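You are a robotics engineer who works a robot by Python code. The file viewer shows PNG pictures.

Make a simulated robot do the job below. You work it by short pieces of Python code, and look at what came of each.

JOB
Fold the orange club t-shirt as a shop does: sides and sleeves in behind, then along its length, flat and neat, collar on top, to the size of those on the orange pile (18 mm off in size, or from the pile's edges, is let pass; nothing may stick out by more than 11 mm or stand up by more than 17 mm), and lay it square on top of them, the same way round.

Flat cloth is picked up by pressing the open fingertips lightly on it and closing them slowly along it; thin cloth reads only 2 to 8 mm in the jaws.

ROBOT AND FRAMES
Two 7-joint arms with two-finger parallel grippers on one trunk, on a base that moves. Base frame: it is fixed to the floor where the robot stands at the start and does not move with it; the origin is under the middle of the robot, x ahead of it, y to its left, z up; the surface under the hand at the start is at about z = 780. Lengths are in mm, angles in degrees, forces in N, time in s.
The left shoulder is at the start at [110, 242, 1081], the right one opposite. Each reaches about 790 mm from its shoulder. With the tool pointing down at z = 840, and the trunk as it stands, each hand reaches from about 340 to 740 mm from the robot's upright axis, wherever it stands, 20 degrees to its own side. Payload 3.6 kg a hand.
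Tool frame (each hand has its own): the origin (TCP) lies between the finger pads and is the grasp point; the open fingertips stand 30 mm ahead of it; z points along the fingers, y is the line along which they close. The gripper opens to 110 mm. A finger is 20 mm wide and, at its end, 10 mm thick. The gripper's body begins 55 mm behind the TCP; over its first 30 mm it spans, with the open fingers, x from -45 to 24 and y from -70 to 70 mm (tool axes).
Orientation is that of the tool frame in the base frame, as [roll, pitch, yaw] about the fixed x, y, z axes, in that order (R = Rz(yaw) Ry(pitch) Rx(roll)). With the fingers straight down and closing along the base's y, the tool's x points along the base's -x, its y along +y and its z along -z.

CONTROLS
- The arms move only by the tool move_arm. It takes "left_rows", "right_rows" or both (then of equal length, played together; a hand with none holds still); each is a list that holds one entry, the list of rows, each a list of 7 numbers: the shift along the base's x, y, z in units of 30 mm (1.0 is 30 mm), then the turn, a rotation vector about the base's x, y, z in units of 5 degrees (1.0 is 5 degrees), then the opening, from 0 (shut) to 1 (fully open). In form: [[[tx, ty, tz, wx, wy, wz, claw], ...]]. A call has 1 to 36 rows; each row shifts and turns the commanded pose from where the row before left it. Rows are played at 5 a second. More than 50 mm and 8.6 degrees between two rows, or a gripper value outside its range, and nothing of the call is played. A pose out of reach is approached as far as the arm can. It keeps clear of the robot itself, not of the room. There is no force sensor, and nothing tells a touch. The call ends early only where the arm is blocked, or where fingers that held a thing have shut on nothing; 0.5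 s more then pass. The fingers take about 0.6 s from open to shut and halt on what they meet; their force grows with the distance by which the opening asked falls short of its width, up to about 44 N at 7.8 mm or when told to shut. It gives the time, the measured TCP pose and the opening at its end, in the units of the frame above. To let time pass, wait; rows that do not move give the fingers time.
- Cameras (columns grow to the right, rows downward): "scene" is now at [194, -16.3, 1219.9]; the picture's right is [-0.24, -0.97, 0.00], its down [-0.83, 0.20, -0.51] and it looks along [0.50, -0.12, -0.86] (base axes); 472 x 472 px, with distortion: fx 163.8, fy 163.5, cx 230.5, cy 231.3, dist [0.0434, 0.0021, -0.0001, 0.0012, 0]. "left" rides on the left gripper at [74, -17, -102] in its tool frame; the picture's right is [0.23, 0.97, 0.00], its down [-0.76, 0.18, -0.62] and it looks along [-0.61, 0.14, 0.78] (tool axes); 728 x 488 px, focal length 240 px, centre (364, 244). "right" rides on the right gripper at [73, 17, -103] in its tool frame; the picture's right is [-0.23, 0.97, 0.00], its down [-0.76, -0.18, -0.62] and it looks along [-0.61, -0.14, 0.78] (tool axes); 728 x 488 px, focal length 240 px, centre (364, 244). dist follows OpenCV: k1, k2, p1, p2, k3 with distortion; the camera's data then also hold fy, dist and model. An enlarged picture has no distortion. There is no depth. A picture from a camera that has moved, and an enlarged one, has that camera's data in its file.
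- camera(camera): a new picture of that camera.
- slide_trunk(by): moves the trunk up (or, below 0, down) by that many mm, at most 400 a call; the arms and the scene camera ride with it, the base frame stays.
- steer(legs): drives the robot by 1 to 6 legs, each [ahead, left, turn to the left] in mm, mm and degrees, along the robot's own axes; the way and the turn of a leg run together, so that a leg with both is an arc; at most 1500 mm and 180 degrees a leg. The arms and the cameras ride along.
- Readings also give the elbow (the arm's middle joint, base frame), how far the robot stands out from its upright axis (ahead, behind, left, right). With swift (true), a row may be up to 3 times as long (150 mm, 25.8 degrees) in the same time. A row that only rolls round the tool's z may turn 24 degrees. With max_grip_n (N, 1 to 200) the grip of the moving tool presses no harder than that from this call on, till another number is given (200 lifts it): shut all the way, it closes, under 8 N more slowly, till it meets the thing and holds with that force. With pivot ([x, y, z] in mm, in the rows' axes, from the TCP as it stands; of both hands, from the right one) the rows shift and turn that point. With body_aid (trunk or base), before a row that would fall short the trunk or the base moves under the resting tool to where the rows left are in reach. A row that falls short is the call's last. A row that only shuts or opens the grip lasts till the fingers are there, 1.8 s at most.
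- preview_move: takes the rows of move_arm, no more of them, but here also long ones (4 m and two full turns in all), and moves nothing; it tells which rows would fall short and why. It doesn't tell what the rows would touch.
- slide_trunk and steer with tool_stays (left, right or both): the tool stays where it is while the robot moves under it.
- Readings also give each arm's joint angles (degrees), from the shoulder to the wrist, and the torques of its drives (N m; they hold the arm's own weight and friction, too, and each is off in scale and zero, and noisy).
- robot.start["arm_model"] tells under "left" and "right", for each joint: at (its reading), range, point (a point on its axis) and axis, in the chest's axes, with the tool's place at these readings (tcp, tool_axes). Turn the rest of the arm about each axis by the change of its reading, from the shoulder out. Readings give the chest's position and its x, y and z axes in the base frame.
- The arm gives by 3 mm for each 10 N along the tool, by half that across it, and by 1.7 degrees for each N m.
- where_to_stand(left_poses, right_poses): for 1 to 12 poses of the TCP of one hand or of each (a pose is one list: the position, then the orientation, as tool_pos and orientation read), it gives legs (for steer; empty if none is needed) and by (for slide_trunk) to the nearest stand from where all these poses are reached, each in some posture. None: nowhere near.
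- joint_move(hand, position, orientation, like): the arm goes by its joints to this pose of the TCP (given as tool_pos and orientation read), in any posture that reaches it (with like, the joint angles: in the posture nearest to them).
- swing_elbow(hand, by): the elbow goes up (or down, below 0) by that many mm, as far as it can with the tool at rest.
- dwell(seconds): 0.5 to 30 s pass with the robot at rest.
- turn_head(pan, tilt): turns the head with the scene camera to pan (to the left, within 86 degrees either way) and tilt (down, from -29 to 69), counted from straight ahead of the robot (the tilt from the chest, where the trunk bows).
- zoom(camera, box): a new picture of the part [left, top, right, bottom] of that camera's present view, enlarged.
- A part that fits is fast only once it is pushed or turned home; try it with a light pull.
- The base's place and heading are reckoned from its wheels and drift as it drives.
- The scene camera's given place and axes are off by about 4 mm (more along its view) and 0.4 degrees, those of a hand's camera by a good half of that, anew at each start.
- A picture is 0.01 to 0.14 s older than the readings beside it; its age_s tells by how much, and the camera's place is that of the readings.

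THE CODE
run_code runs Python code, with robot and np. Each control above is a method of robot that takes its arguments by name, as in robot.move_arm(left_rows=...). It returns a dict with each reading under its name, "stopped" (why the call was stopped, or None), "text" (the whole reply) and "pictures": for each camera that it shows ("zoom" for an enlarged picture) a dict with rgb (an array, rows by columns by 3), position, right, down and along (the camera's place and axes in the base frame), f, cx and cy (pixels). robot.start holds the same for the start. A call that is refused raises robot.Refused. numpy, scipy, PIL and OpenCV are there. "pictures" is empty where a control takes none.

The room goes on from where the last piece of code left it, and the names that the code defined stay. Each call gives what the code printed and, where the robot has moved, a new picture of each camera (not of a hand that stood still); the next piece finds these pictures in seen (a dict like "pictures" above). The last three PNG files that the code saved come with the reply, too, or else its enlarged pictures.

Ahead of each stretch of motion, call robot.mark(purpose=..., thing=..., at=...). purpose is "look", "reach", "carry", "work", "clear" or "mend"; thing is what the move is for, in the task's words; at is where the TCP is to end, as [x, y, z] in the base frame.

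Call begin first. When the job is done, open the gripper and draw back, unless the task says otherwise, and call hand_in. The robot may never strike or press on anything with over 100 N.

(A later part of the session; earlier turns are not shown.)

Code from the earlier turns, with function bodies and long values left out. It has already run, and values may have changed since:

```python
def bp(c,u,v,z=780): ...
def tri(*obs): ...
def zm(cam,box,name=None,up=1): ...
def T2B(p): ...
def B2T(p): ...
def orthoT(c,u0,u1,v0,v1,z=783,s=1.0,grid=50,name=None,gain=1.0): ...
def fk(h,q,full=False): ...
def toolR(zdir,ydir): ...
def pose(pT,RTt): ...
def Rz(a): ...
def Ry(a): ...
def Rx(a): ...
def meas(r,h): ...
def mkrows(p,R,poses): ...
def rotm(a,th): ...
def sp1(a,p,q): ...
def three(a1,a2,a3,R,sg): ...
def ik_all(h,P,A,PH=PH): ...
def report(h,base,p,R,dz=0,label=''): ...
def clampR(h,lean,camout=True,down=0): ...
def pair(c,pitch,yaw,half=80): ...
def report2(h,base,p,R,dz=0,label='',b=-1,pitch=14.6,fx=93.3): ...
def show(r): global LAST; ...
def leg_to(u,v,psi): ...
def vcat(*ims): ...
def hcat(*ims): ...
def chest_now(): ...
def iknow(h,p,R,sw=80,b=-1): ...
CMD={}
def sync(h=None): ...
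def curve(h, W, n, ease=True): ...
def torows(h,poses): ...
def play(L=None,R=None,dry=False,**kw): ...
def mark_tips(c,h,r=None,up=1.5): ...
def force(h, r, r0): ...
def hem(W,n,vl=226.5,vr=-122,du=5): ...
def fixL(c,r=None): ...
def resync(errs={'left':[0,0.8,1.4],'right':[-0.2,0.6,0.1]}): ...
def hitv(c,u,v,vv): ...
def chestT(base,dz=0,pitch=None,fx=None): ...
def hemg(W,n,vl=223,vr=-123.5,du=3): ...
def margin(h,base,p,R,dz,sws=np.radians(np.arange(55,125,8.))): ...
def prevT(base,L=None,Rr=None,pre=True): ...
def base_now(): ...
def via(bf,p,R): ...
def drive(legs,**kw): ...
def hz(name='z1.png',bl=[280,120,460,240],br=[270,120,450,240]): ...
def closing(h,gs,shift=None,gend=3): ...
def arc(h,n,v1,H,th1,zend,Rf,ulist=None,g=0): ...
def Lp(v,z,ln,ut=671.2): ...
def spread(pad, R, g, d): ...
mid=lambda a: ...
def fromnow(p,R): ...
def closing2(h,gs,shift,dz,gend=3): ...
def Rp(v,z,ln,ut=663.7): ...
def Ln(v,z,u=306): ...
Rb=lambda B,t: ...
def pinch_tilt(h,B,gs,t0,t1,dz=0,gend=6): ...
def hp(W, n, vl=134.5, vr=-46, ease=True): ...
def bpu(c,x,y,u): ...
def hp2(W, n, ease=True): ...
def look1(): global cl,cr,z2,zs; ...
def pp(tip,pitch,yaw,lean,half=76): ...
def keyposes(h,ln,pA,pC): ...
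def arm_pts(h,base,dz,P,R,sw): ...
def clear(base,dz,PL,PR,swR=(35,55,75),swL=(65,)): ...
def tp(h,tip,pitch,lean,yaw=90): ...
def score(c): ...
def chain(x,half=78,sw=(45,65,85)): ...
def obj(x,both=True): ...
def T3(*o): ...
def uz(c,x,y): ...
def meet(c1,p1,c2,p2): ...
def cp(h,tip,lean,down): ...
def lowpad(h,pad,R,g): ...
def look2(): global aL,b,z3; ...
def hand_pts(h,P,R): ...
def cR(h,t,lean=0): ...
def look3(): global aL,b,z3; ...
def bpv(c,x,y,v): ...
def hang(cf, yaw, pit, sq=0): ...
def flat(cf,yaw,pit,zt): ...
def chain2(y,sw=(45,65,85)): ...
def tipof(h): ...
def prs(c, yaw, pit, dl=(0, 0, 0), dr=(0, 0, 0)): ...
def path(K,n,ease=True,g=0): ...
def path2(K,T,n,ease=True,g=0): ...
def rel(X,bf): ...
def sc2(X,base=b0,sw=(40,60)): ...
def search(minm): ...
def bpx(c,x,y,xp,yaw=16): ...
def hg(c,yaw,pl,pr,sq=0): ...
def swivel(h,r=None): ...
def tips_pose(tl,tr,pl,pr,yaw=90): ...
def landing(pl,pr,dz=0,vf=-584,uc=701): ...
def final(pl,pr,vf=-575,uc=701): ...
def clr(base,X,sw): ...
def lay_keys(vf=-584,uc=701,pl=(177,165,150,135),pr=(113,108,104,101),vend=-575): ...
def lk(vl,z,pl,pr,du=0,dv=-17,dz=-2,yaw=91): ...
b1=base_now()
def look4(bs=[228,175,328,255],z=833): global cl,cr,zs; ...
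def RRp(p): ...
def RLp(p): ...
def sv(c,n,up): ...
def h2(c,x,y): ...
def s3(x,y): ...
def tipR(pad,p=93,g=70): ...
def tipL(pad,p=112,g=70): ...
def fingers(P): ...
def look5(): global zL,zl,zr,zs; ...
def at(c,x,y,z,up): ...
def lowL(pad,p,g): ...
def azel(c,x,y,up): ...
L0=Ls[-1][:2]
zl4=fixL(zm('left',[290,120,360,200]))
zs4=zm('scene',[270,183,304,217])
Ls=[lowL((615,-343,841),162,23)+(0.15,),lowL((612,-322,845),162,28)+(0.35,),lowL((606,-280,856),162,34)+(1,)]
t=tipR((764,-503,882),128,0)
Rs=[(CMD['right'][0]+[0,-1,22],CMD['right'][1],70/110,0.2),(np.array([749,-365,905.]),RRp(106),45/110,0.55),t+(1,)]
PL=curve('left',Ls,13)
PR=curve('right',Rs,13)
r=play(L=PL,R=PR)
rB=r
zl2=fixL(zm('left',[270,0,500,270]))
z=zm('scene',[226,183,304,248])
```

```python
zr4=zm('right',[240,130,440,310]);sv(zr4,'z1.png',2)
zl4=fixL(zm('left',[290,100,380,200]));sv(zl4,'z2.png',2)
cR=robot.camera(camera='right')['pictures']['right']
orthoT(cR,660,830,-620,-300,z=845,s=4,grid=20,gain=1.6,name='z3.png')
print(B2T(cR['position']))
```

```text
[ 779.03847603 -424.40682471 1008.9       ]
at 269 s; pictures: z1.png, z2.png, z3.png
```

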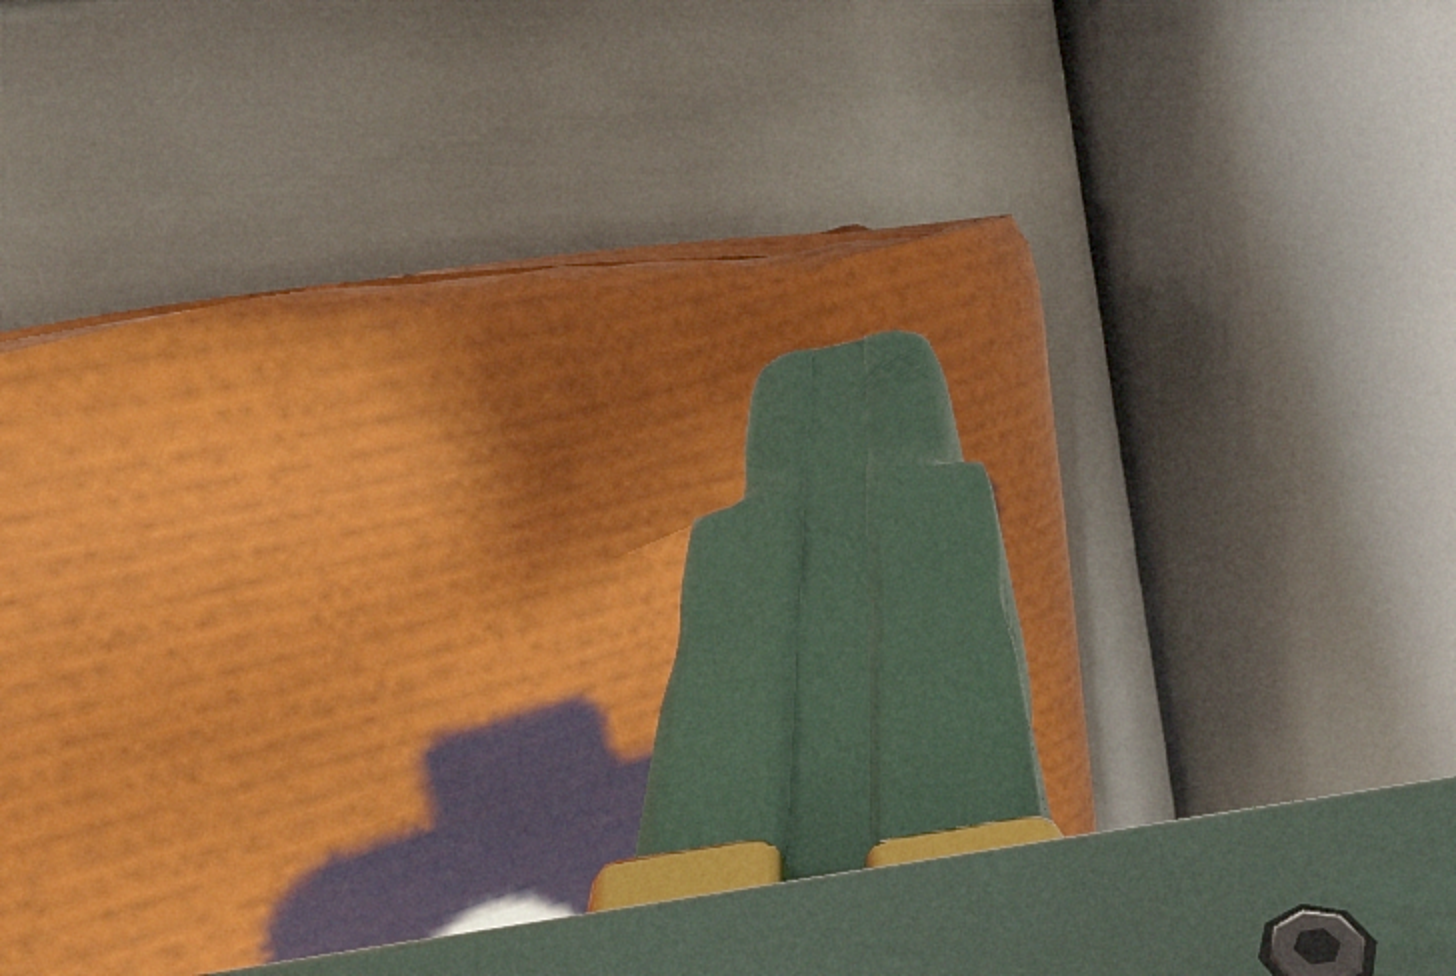

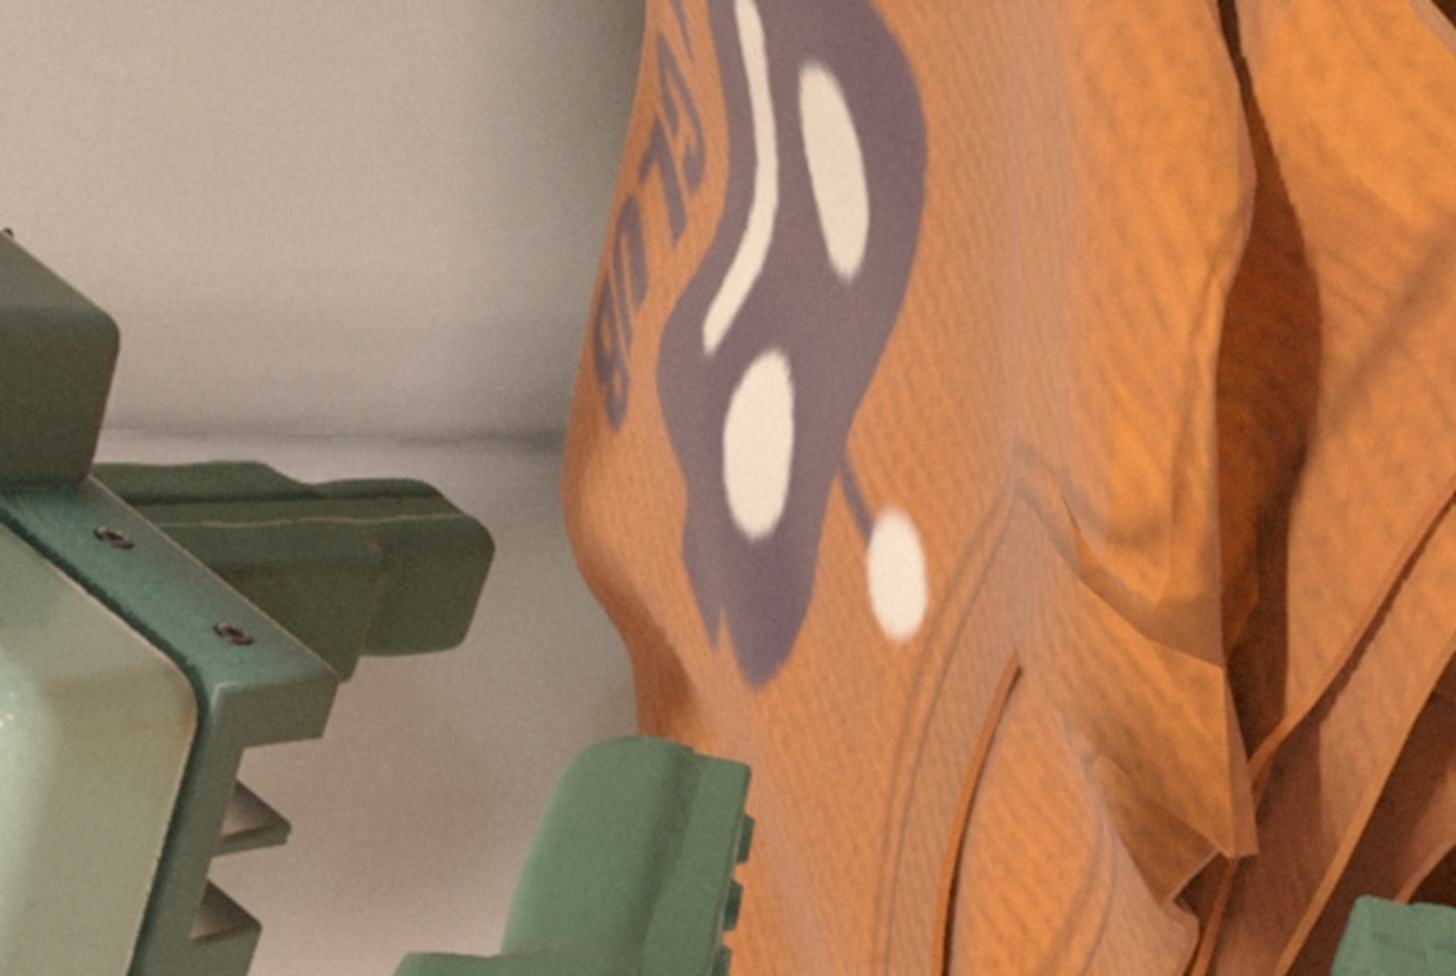

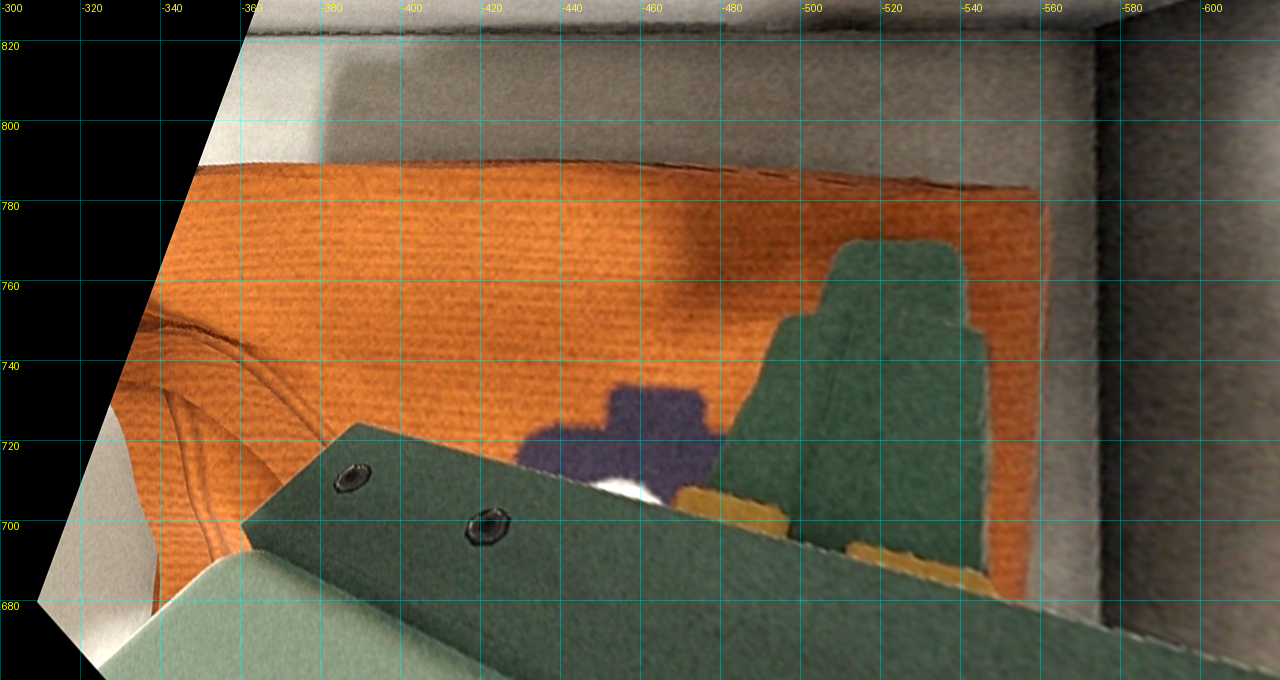

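```python
C=B2T(zl4['position']);print(C)
for p in [(562,480),(580,575),(632,650),(640,70)]:
    a=azel(zl4,*p,2)
    print(p,a,[ (v,round(C[0]+a[0]*(C[1]-v)),round(C[2]+a[1]*(C[1]-v))) for v in (-500,-520,-540,-560)])
L0=(CMD['left'][0],CMD['left'][1])
print(clr(b1,{'left':L0,'right':CMD['right'][:2]},(50,))[0])
for p in (120,124,128):
  for pad in [(766,-506,856),(766,-535,842)]:
        t=tipR(pad,p,0);c=clr(b1,{'left':L0,'right':t[:2]},(30,40,50))
        R=t[1];low=min((t[0]+R@np.array([x,y,-55]))[2] for x in (-24,24) for y in (-70,70))
        print(p,pad,t[0].round(),'body low',round(low),c[0].round().tolist())
```

```text
[ 497.56922739 -192.6225272   921.47922876]
(562, 480) [ 0.794 -0.189] [(-500, 742, 863), (-520, 758, 860), (-540, 773, 856), (-560, 789, 852)]
(580, 575) [ 0.853 -0.202] [(-500, 760, 859), (-520, 777, 855), (-540, 794, 851), (-560, 811, 847)]
(632, 650) [ 0.904 -0.234] [(-500, 775, 850), (-520, 794, 845), (-540, 812, 840), (-560, 830, 836)]
(640, 70) [ 0.582 -0.209] [(-500, 676, 857), (-520, 688, 853), (-540, 700, 849), (-560, 711, 845)]
[[143.14662881  54.02884435  41.53067558  32.53191197]]
120 (766, -506, 856) [ 754. -492.  880.] body low 881 [[144.0, 76.0, 39.0, 27.0], [150.0, 55.0, 39.0, 32.0], [150.0, 37.0, 39.0, 36.0]]
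120 (766, -535, 842) [ 754. -521.  866.] body low 867 [[158.0, 57.0, 39.0, 31.0], [162.0, 36.0, 39.0, 35.0], [162.0, 18.0, 39.0, 39.0]]
124 (766, -506, 856) [ 754. -491.  879.] body low 874 [[131.0, 84.0, 39.0, 26.0], [138.0, 63.0, 39.0, 30.0], [140.0, 45.0, 39.0, 34.0]]
124 (766, -535, 842) [ 754. -520.  865.] body low 860 [[145.0, 65.0, 39.0, 29.0], [148.0, 44.0, 39.0, 34.0], [148.0, 26.0, 39.0, 38.0]]
128 (766, -506, 856) [ 754. -489.  878.] body low 868 [[119.0, 92.0, 40.0, 24.0], [126.0, 72.0, 40.0, 29.0], [128.0, 54.0, 40.0, 33.0]]
128 (766, -535, 842) [ 754. -518.  864.] body low 854 [[133.0, 72.0, 40.0, 28.0], [135.0, 52.0, 40.0, 32.0], [135.0, 34.0, 40.0, 36.0]]
at 269 s; pictures: none, as the robot has not moved
```

```python
W=[tipR((767,-503,858),126,0)+(0.3,),tipR((767,-519,848),126,0)+(0.65,),tipR((767,-535,843),126,0)+(1,)]
robot.mark(purpose='work',thing='orange club t-shirt',at=T2B(W[-1][0]).round().tolist())
r=play(R=curve('right',W,10));print('F',force('right',r,rB),swivel('right'))
zr4=zm('right',[240,130,440,310]);sv(zr4,'z1.png',2)
zl4=fixL(zm('left',[290,100,380,200]));sv(zl4,'z2.png',2)
z=zm('scene',[226,183,304,248]);sv(z,'z3.png',2.5)
```

```text
t 270.9 stopped None
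left T [ 596.1 -258.1  880.7] z [ 0.33 -0.9  -0.29] x [-0.94 -0.32 -0.1 ] g 34.8 q [73.9, 38.5, -79.0, 108.3, 64.8, -18.9, 94.0] el [414. 176. 954.]
right T [ 755.6 -519.4  863.7] z [ 0.39 -0.53 -0.75] x [0.92 0.24 0.31] g 0.0 q [75.9, 14.5, -47.1, 63.7, 47.2, -118.7, -126.8] el [ 422. -539.  953.]
base T [  53.8 -219.5] -3.4 chest [ 142.8 -222.  1087.4] pitch -14.6 out [760.0, 300.0, 480.0, 380.0]
 err left [-0.6  2.9  0.6] [ 0.   0.1 -0. ] tq [12.66, 0.4, 7.91, 3.45, -0.04, 0.71, -0.01]
 err right [ 0.4 -0.5 -1.7] [ 0.2 -0.   0.2] tq [18.27, 1.2, 4.02, 4.18, -0.61, -0.27, 0.01]
F [-1.   1.2  0.9] (np.float64(52.0), np.float64(1.0), 541)
at 271 s; pictures: scene, right, z1.png, z2.png, z3.png
```

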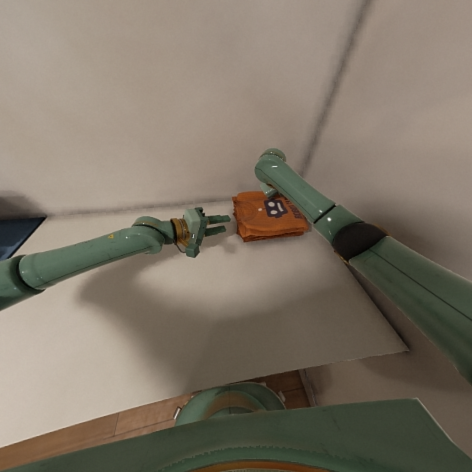

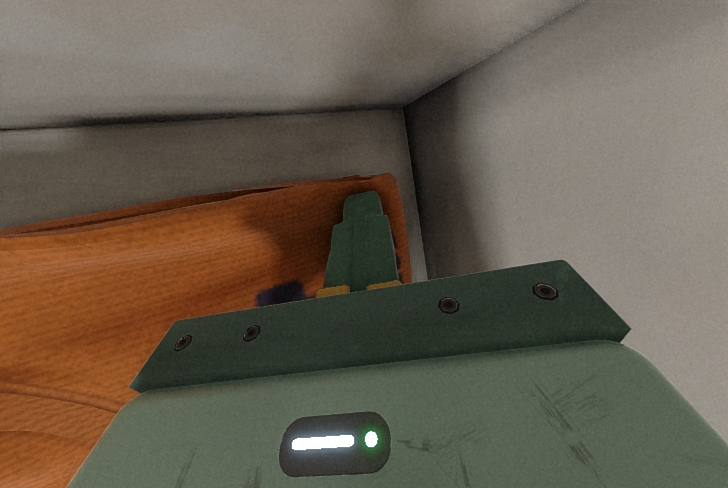

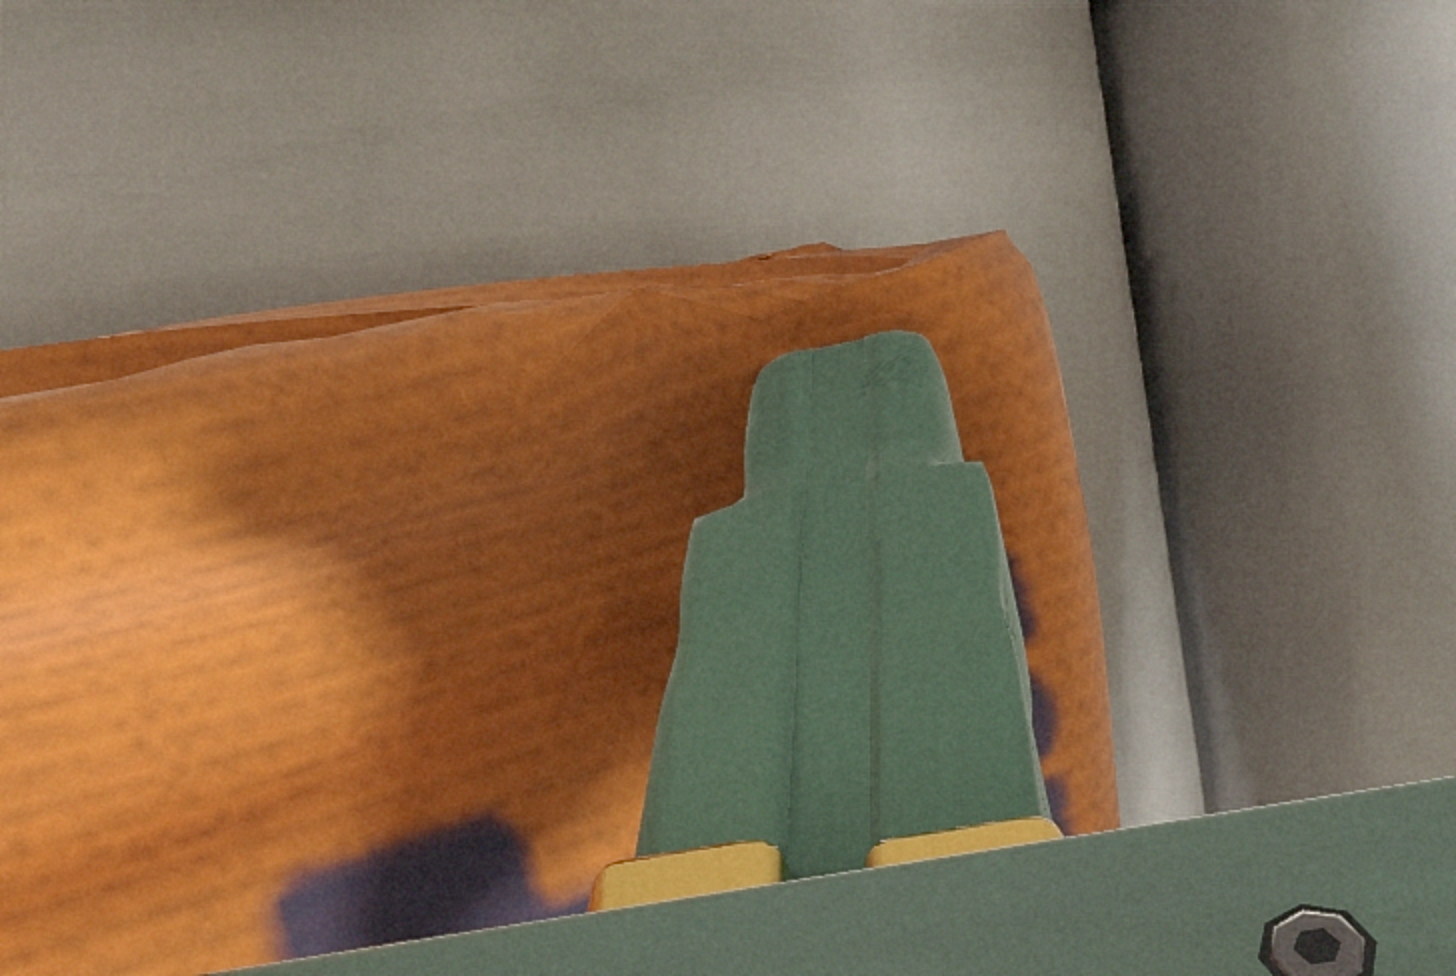

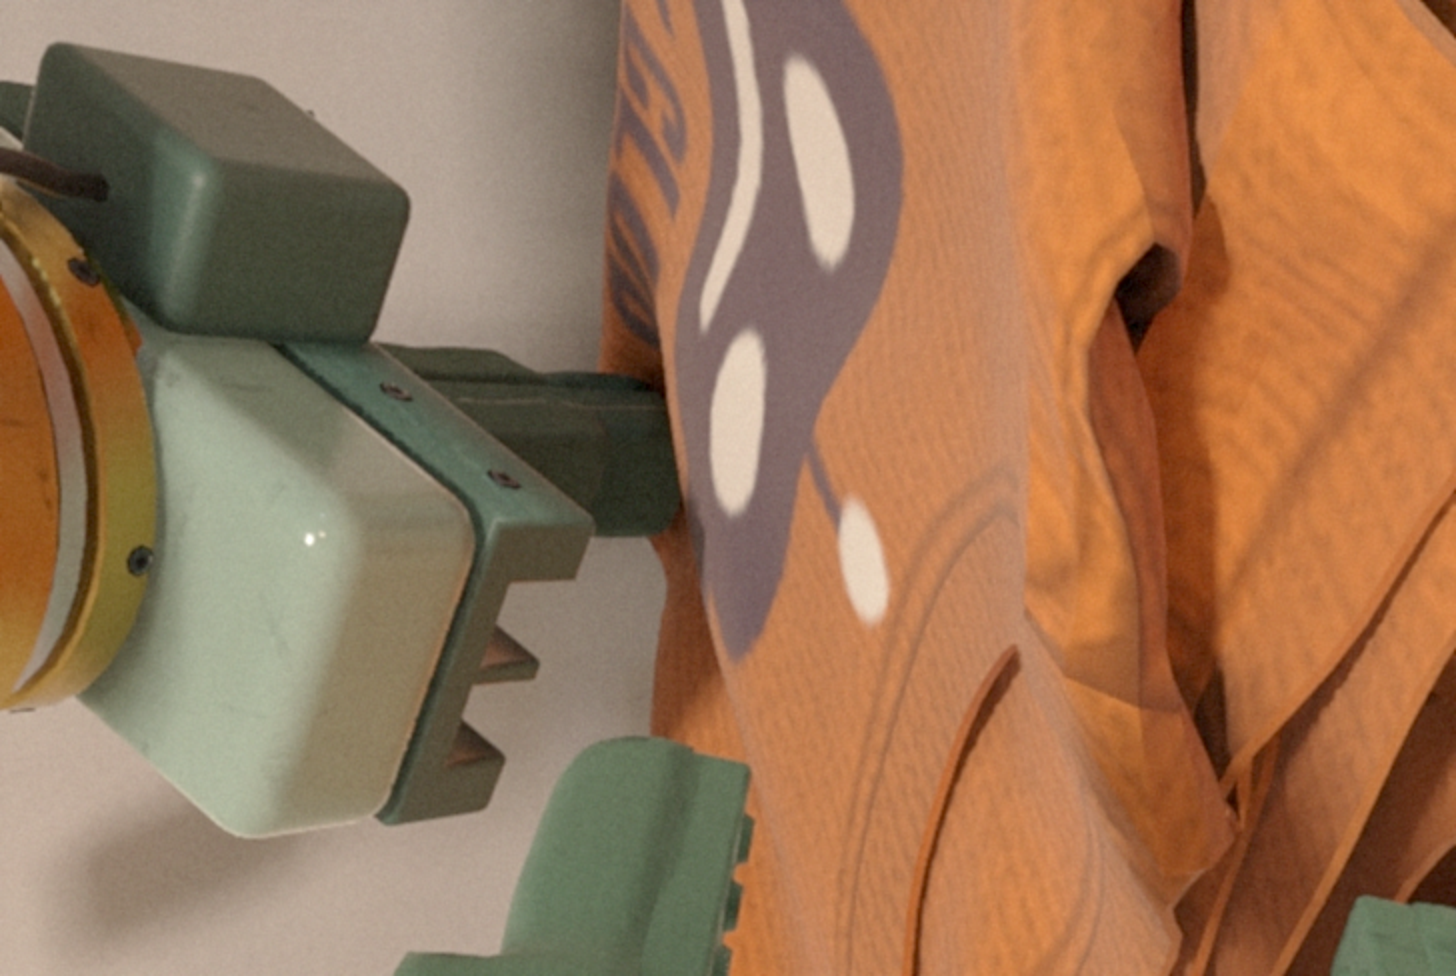

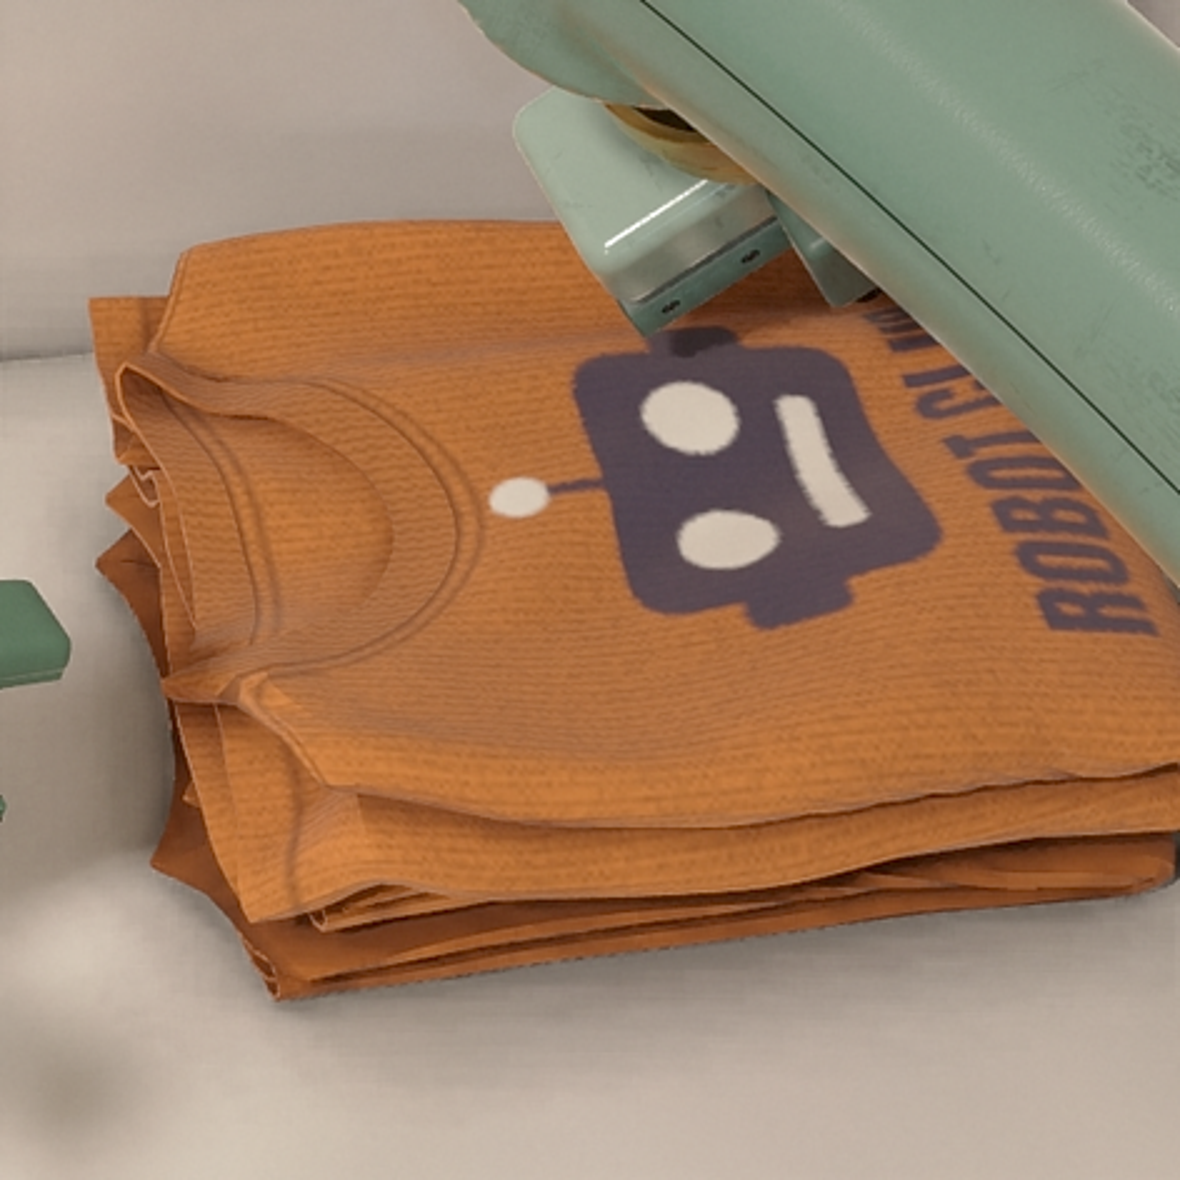

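```python
W=[tipR((767,-535,838),126,0)]
robot.mark(purpose='work',thing='orange club t-shirt',at=T2B(W[-1][0]).round().tolist())
P=curve('right',W,3)
r=play(R=P+[P[-1]]);print('F',force('right',r,rB))
zl4=fixL(zm('left',[290,100,380,200]));sv(zl4,'z1.png',2)
W=[tipR((767,-533,843),126,0)+(0.25,),tipR((766,-527,850),126,0)+(0.55,),tipR((764,-515,885),126,0)+(1,)]
robot.mark(purpose='clear',thing='orange club t-shirt',at=T2B(W[-1][0]).round().tolist())
r=play(R=curve('right',W,8));print('F',force('right',r,rB),swivel('right'))
zl4=fixL(zm('left',[290,100,380,200]));sv(zl4,'z2.png',2)
z=zm('scene',[226,183,304,248]);sv(z,'z3.png',2.5)
```

```text
t 272.2 stopped None
left T [ 595.9 -257.9  880.8] z [ 0.33 -0.9  -0.29] x [-0.94 -0.32 -0.1 ] g 34.8 q [73.8, 38.5, -79.0, 108.3, 64.8, -18.8, 94.0] el [414. 176. 954.]
right T [ 755.7 -518.9  860.7] z [ 0.39 -0.53 -0.75] x [0.92 0.24 0.31] g 0.0 q [75.7, 14.4, -47.4, 63.4, 46.8, -118.1, -126.8] el [ 422. -538.  952.]
base T [  53.8 -219.6] -3.4 chest [ 142.6 -221.8 1087.5] pitch -14.5 out [760.0, 300.0, 480.0, 380.0]
 err left [-0.8  3.1  0.7] [ 0.   0.1 -0. ] tq [12.6, 0.35, 7.89, 3.35, -0.04, 0.74, 0.03]
 err right [0.4 0.  0.3] [ 0.1 -0.   0.1] tq [16.81, 0.75, 3.92, 3.61, -0.35, -0.24, 0.02]
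F [-0.4  1.2  2.8]
t 274.2 stopped None
left T [ 596.2 -258.1  880.7] z [ 0.33 -0.9  -0.29] x [-0.94 -0.32 -0.1 ] g 34.8 q [73.8, 38.5, -79.0, 108.3, 64.8, -18.9, 94.0] el [414. 176. 954.]
right T [ 752.5 -499.   906.6] z [ 0.39 -0.53 -0.75] x [0.92 0.24 0.31] g 0.0 q [78.2, 11.5, -43.5, 65.9, 50.4, -128.5, -123.8] el [ 431. -524.  964.]
base T [  53.8 -219.6] -3.5 chest [ 142.9 -221.9 1087.4] pitch -14.6 out [760.0, 300.0, 480.0, 360.0]
 err left [-0.5  2.8  0.6] [ 0.   0.1 -0. ] tq [12.58, 0.35, 7.82, 3.38, 0.0, 0.74, 0.02]
 err right [ 0.3 -0.1 -0.8] [ 0.2 -0.   0.2] tq [18.23, -0.41, 4.07, 4.48, -0.55, -0.28, 0.06]
F [ 0.4 -0.1 -0.1] (np.float64(48.0), np.float64(1.0), 536)
at 274 s; pictures: scene, right, z1.png, z2.png, z3.png
```

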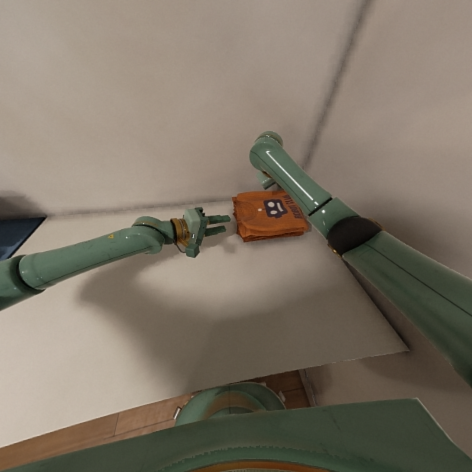

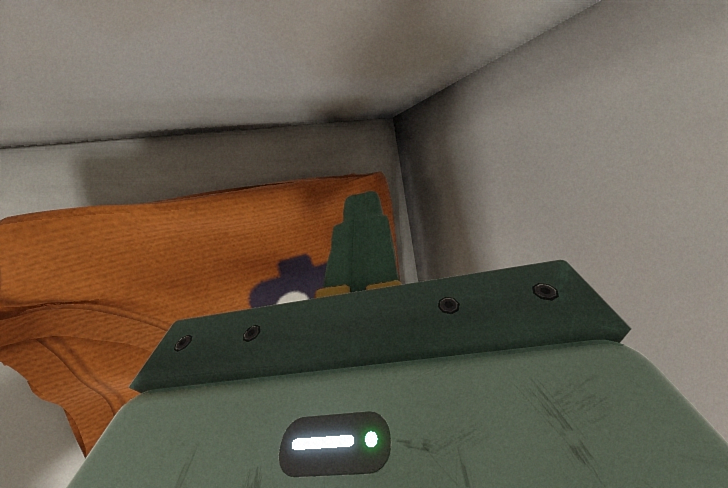

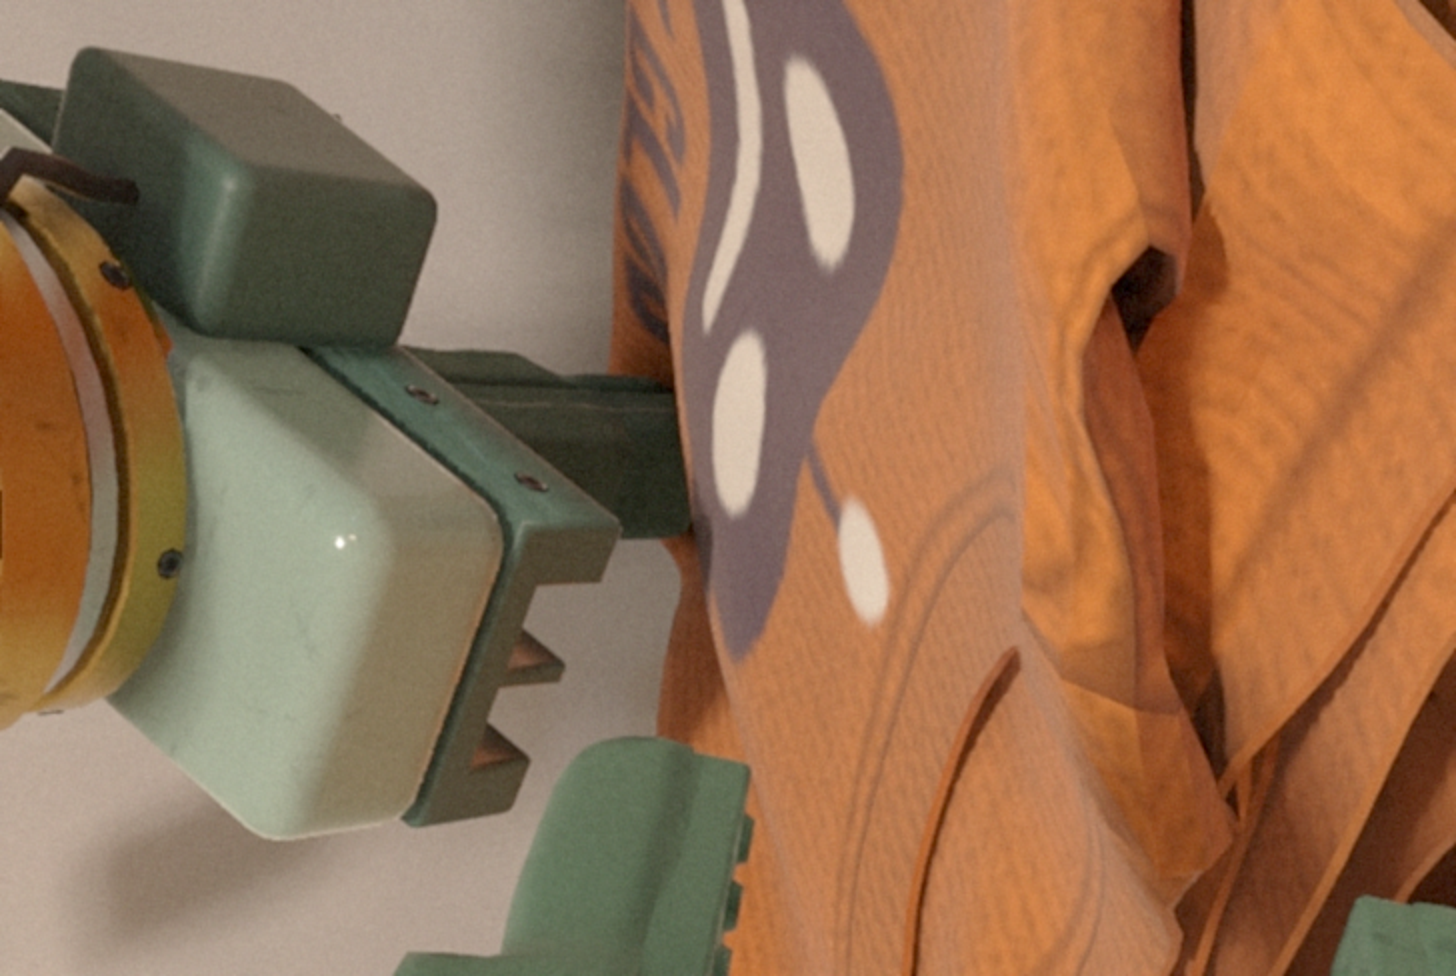

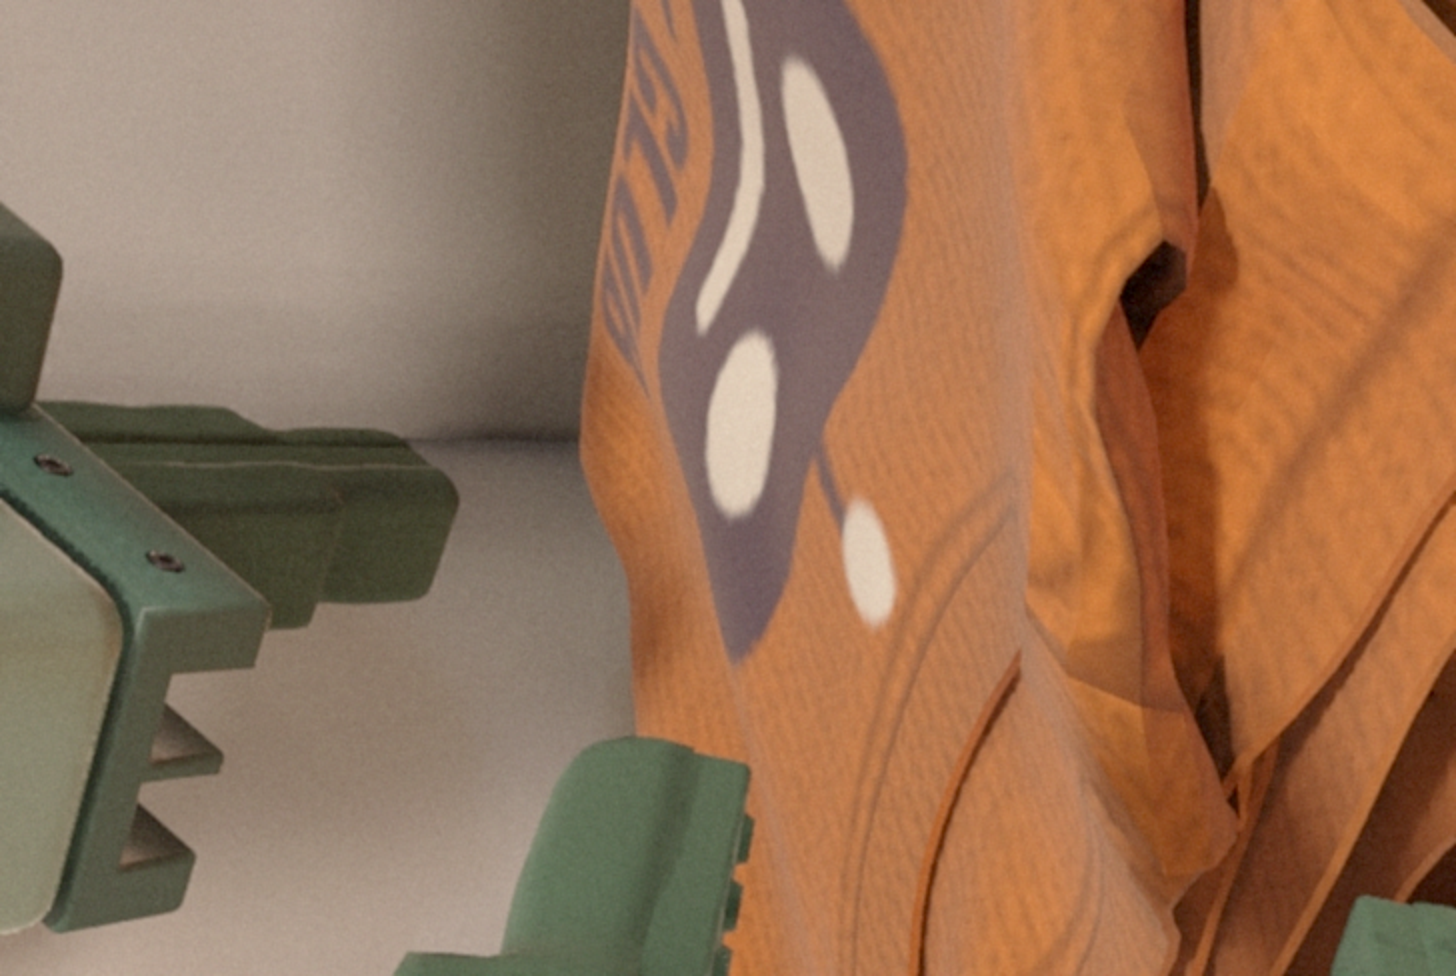

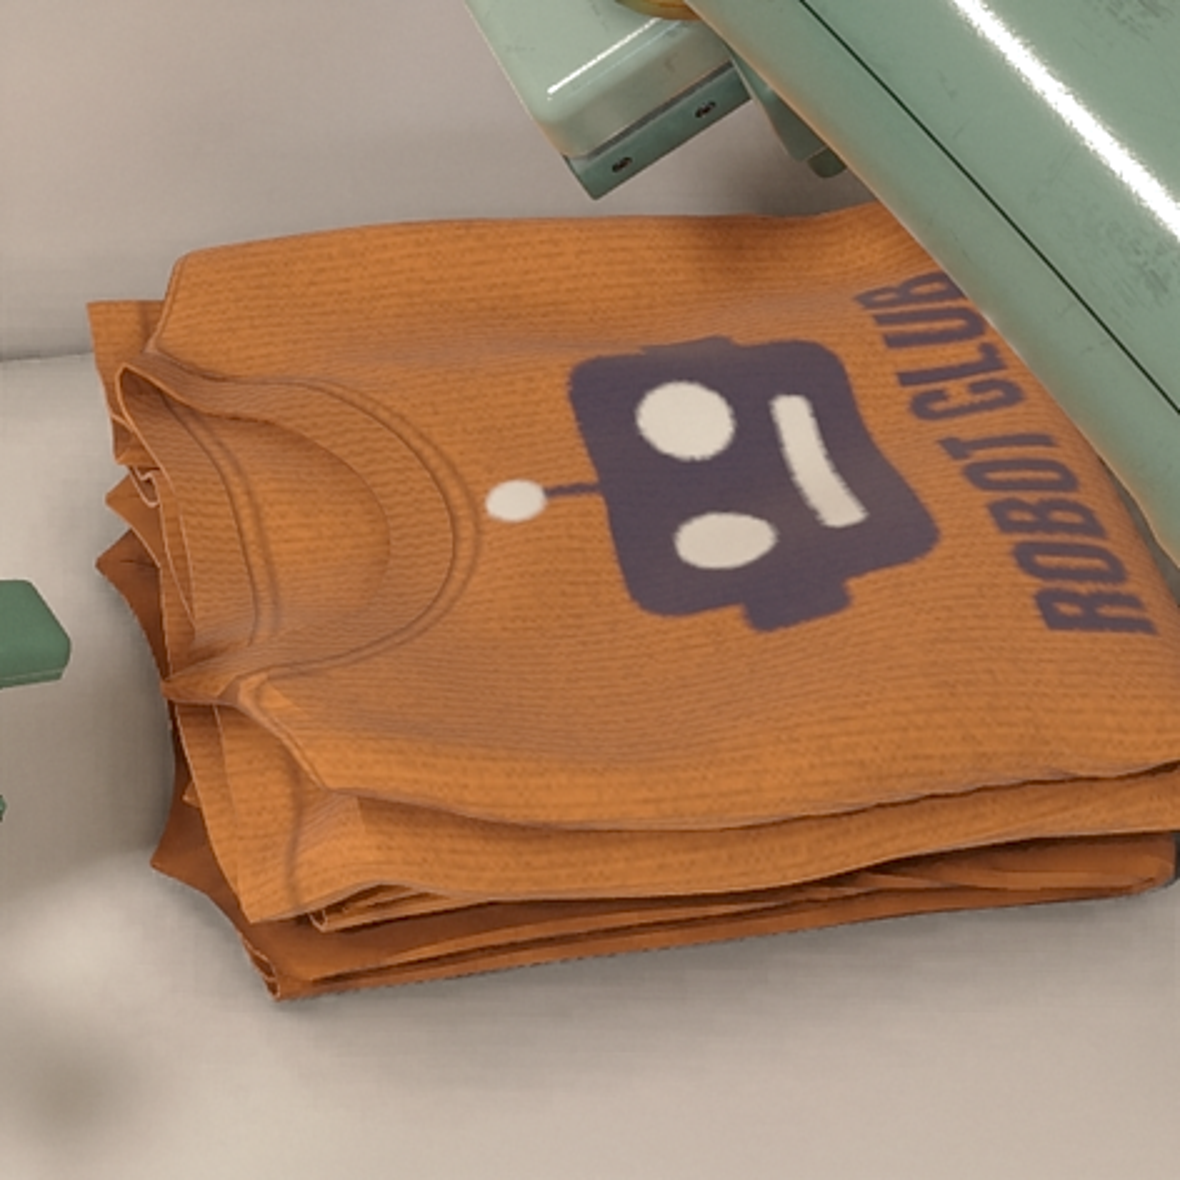

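```python
c0=robot.start['pictures']['scene']
orthoT(c0,230,850,-650,560,z=783,s=1.2,grid=50,name='z1.png',gain=1.2)
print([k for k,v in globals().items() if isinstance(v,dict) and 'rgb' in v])
zl6=fixL(zm('left',[370,70,480,200]));sv(zl6,'z2.png',2.2)
```

```text
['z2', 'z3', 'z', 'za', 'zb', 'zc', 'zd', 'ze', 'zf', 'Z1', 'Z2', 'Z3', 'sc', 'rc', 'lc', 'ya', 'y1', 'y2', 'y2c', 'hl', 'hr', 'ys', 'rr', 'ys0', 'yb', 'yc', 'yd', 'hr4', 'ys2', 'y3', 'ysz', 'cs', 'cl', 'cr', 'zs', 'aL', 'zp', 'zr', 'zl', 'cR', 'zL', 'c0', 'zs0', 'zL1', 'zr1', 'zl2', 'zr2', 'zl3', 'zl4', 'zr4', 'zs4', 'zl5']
at 274 s; pictures: z1.png, z2.png
```

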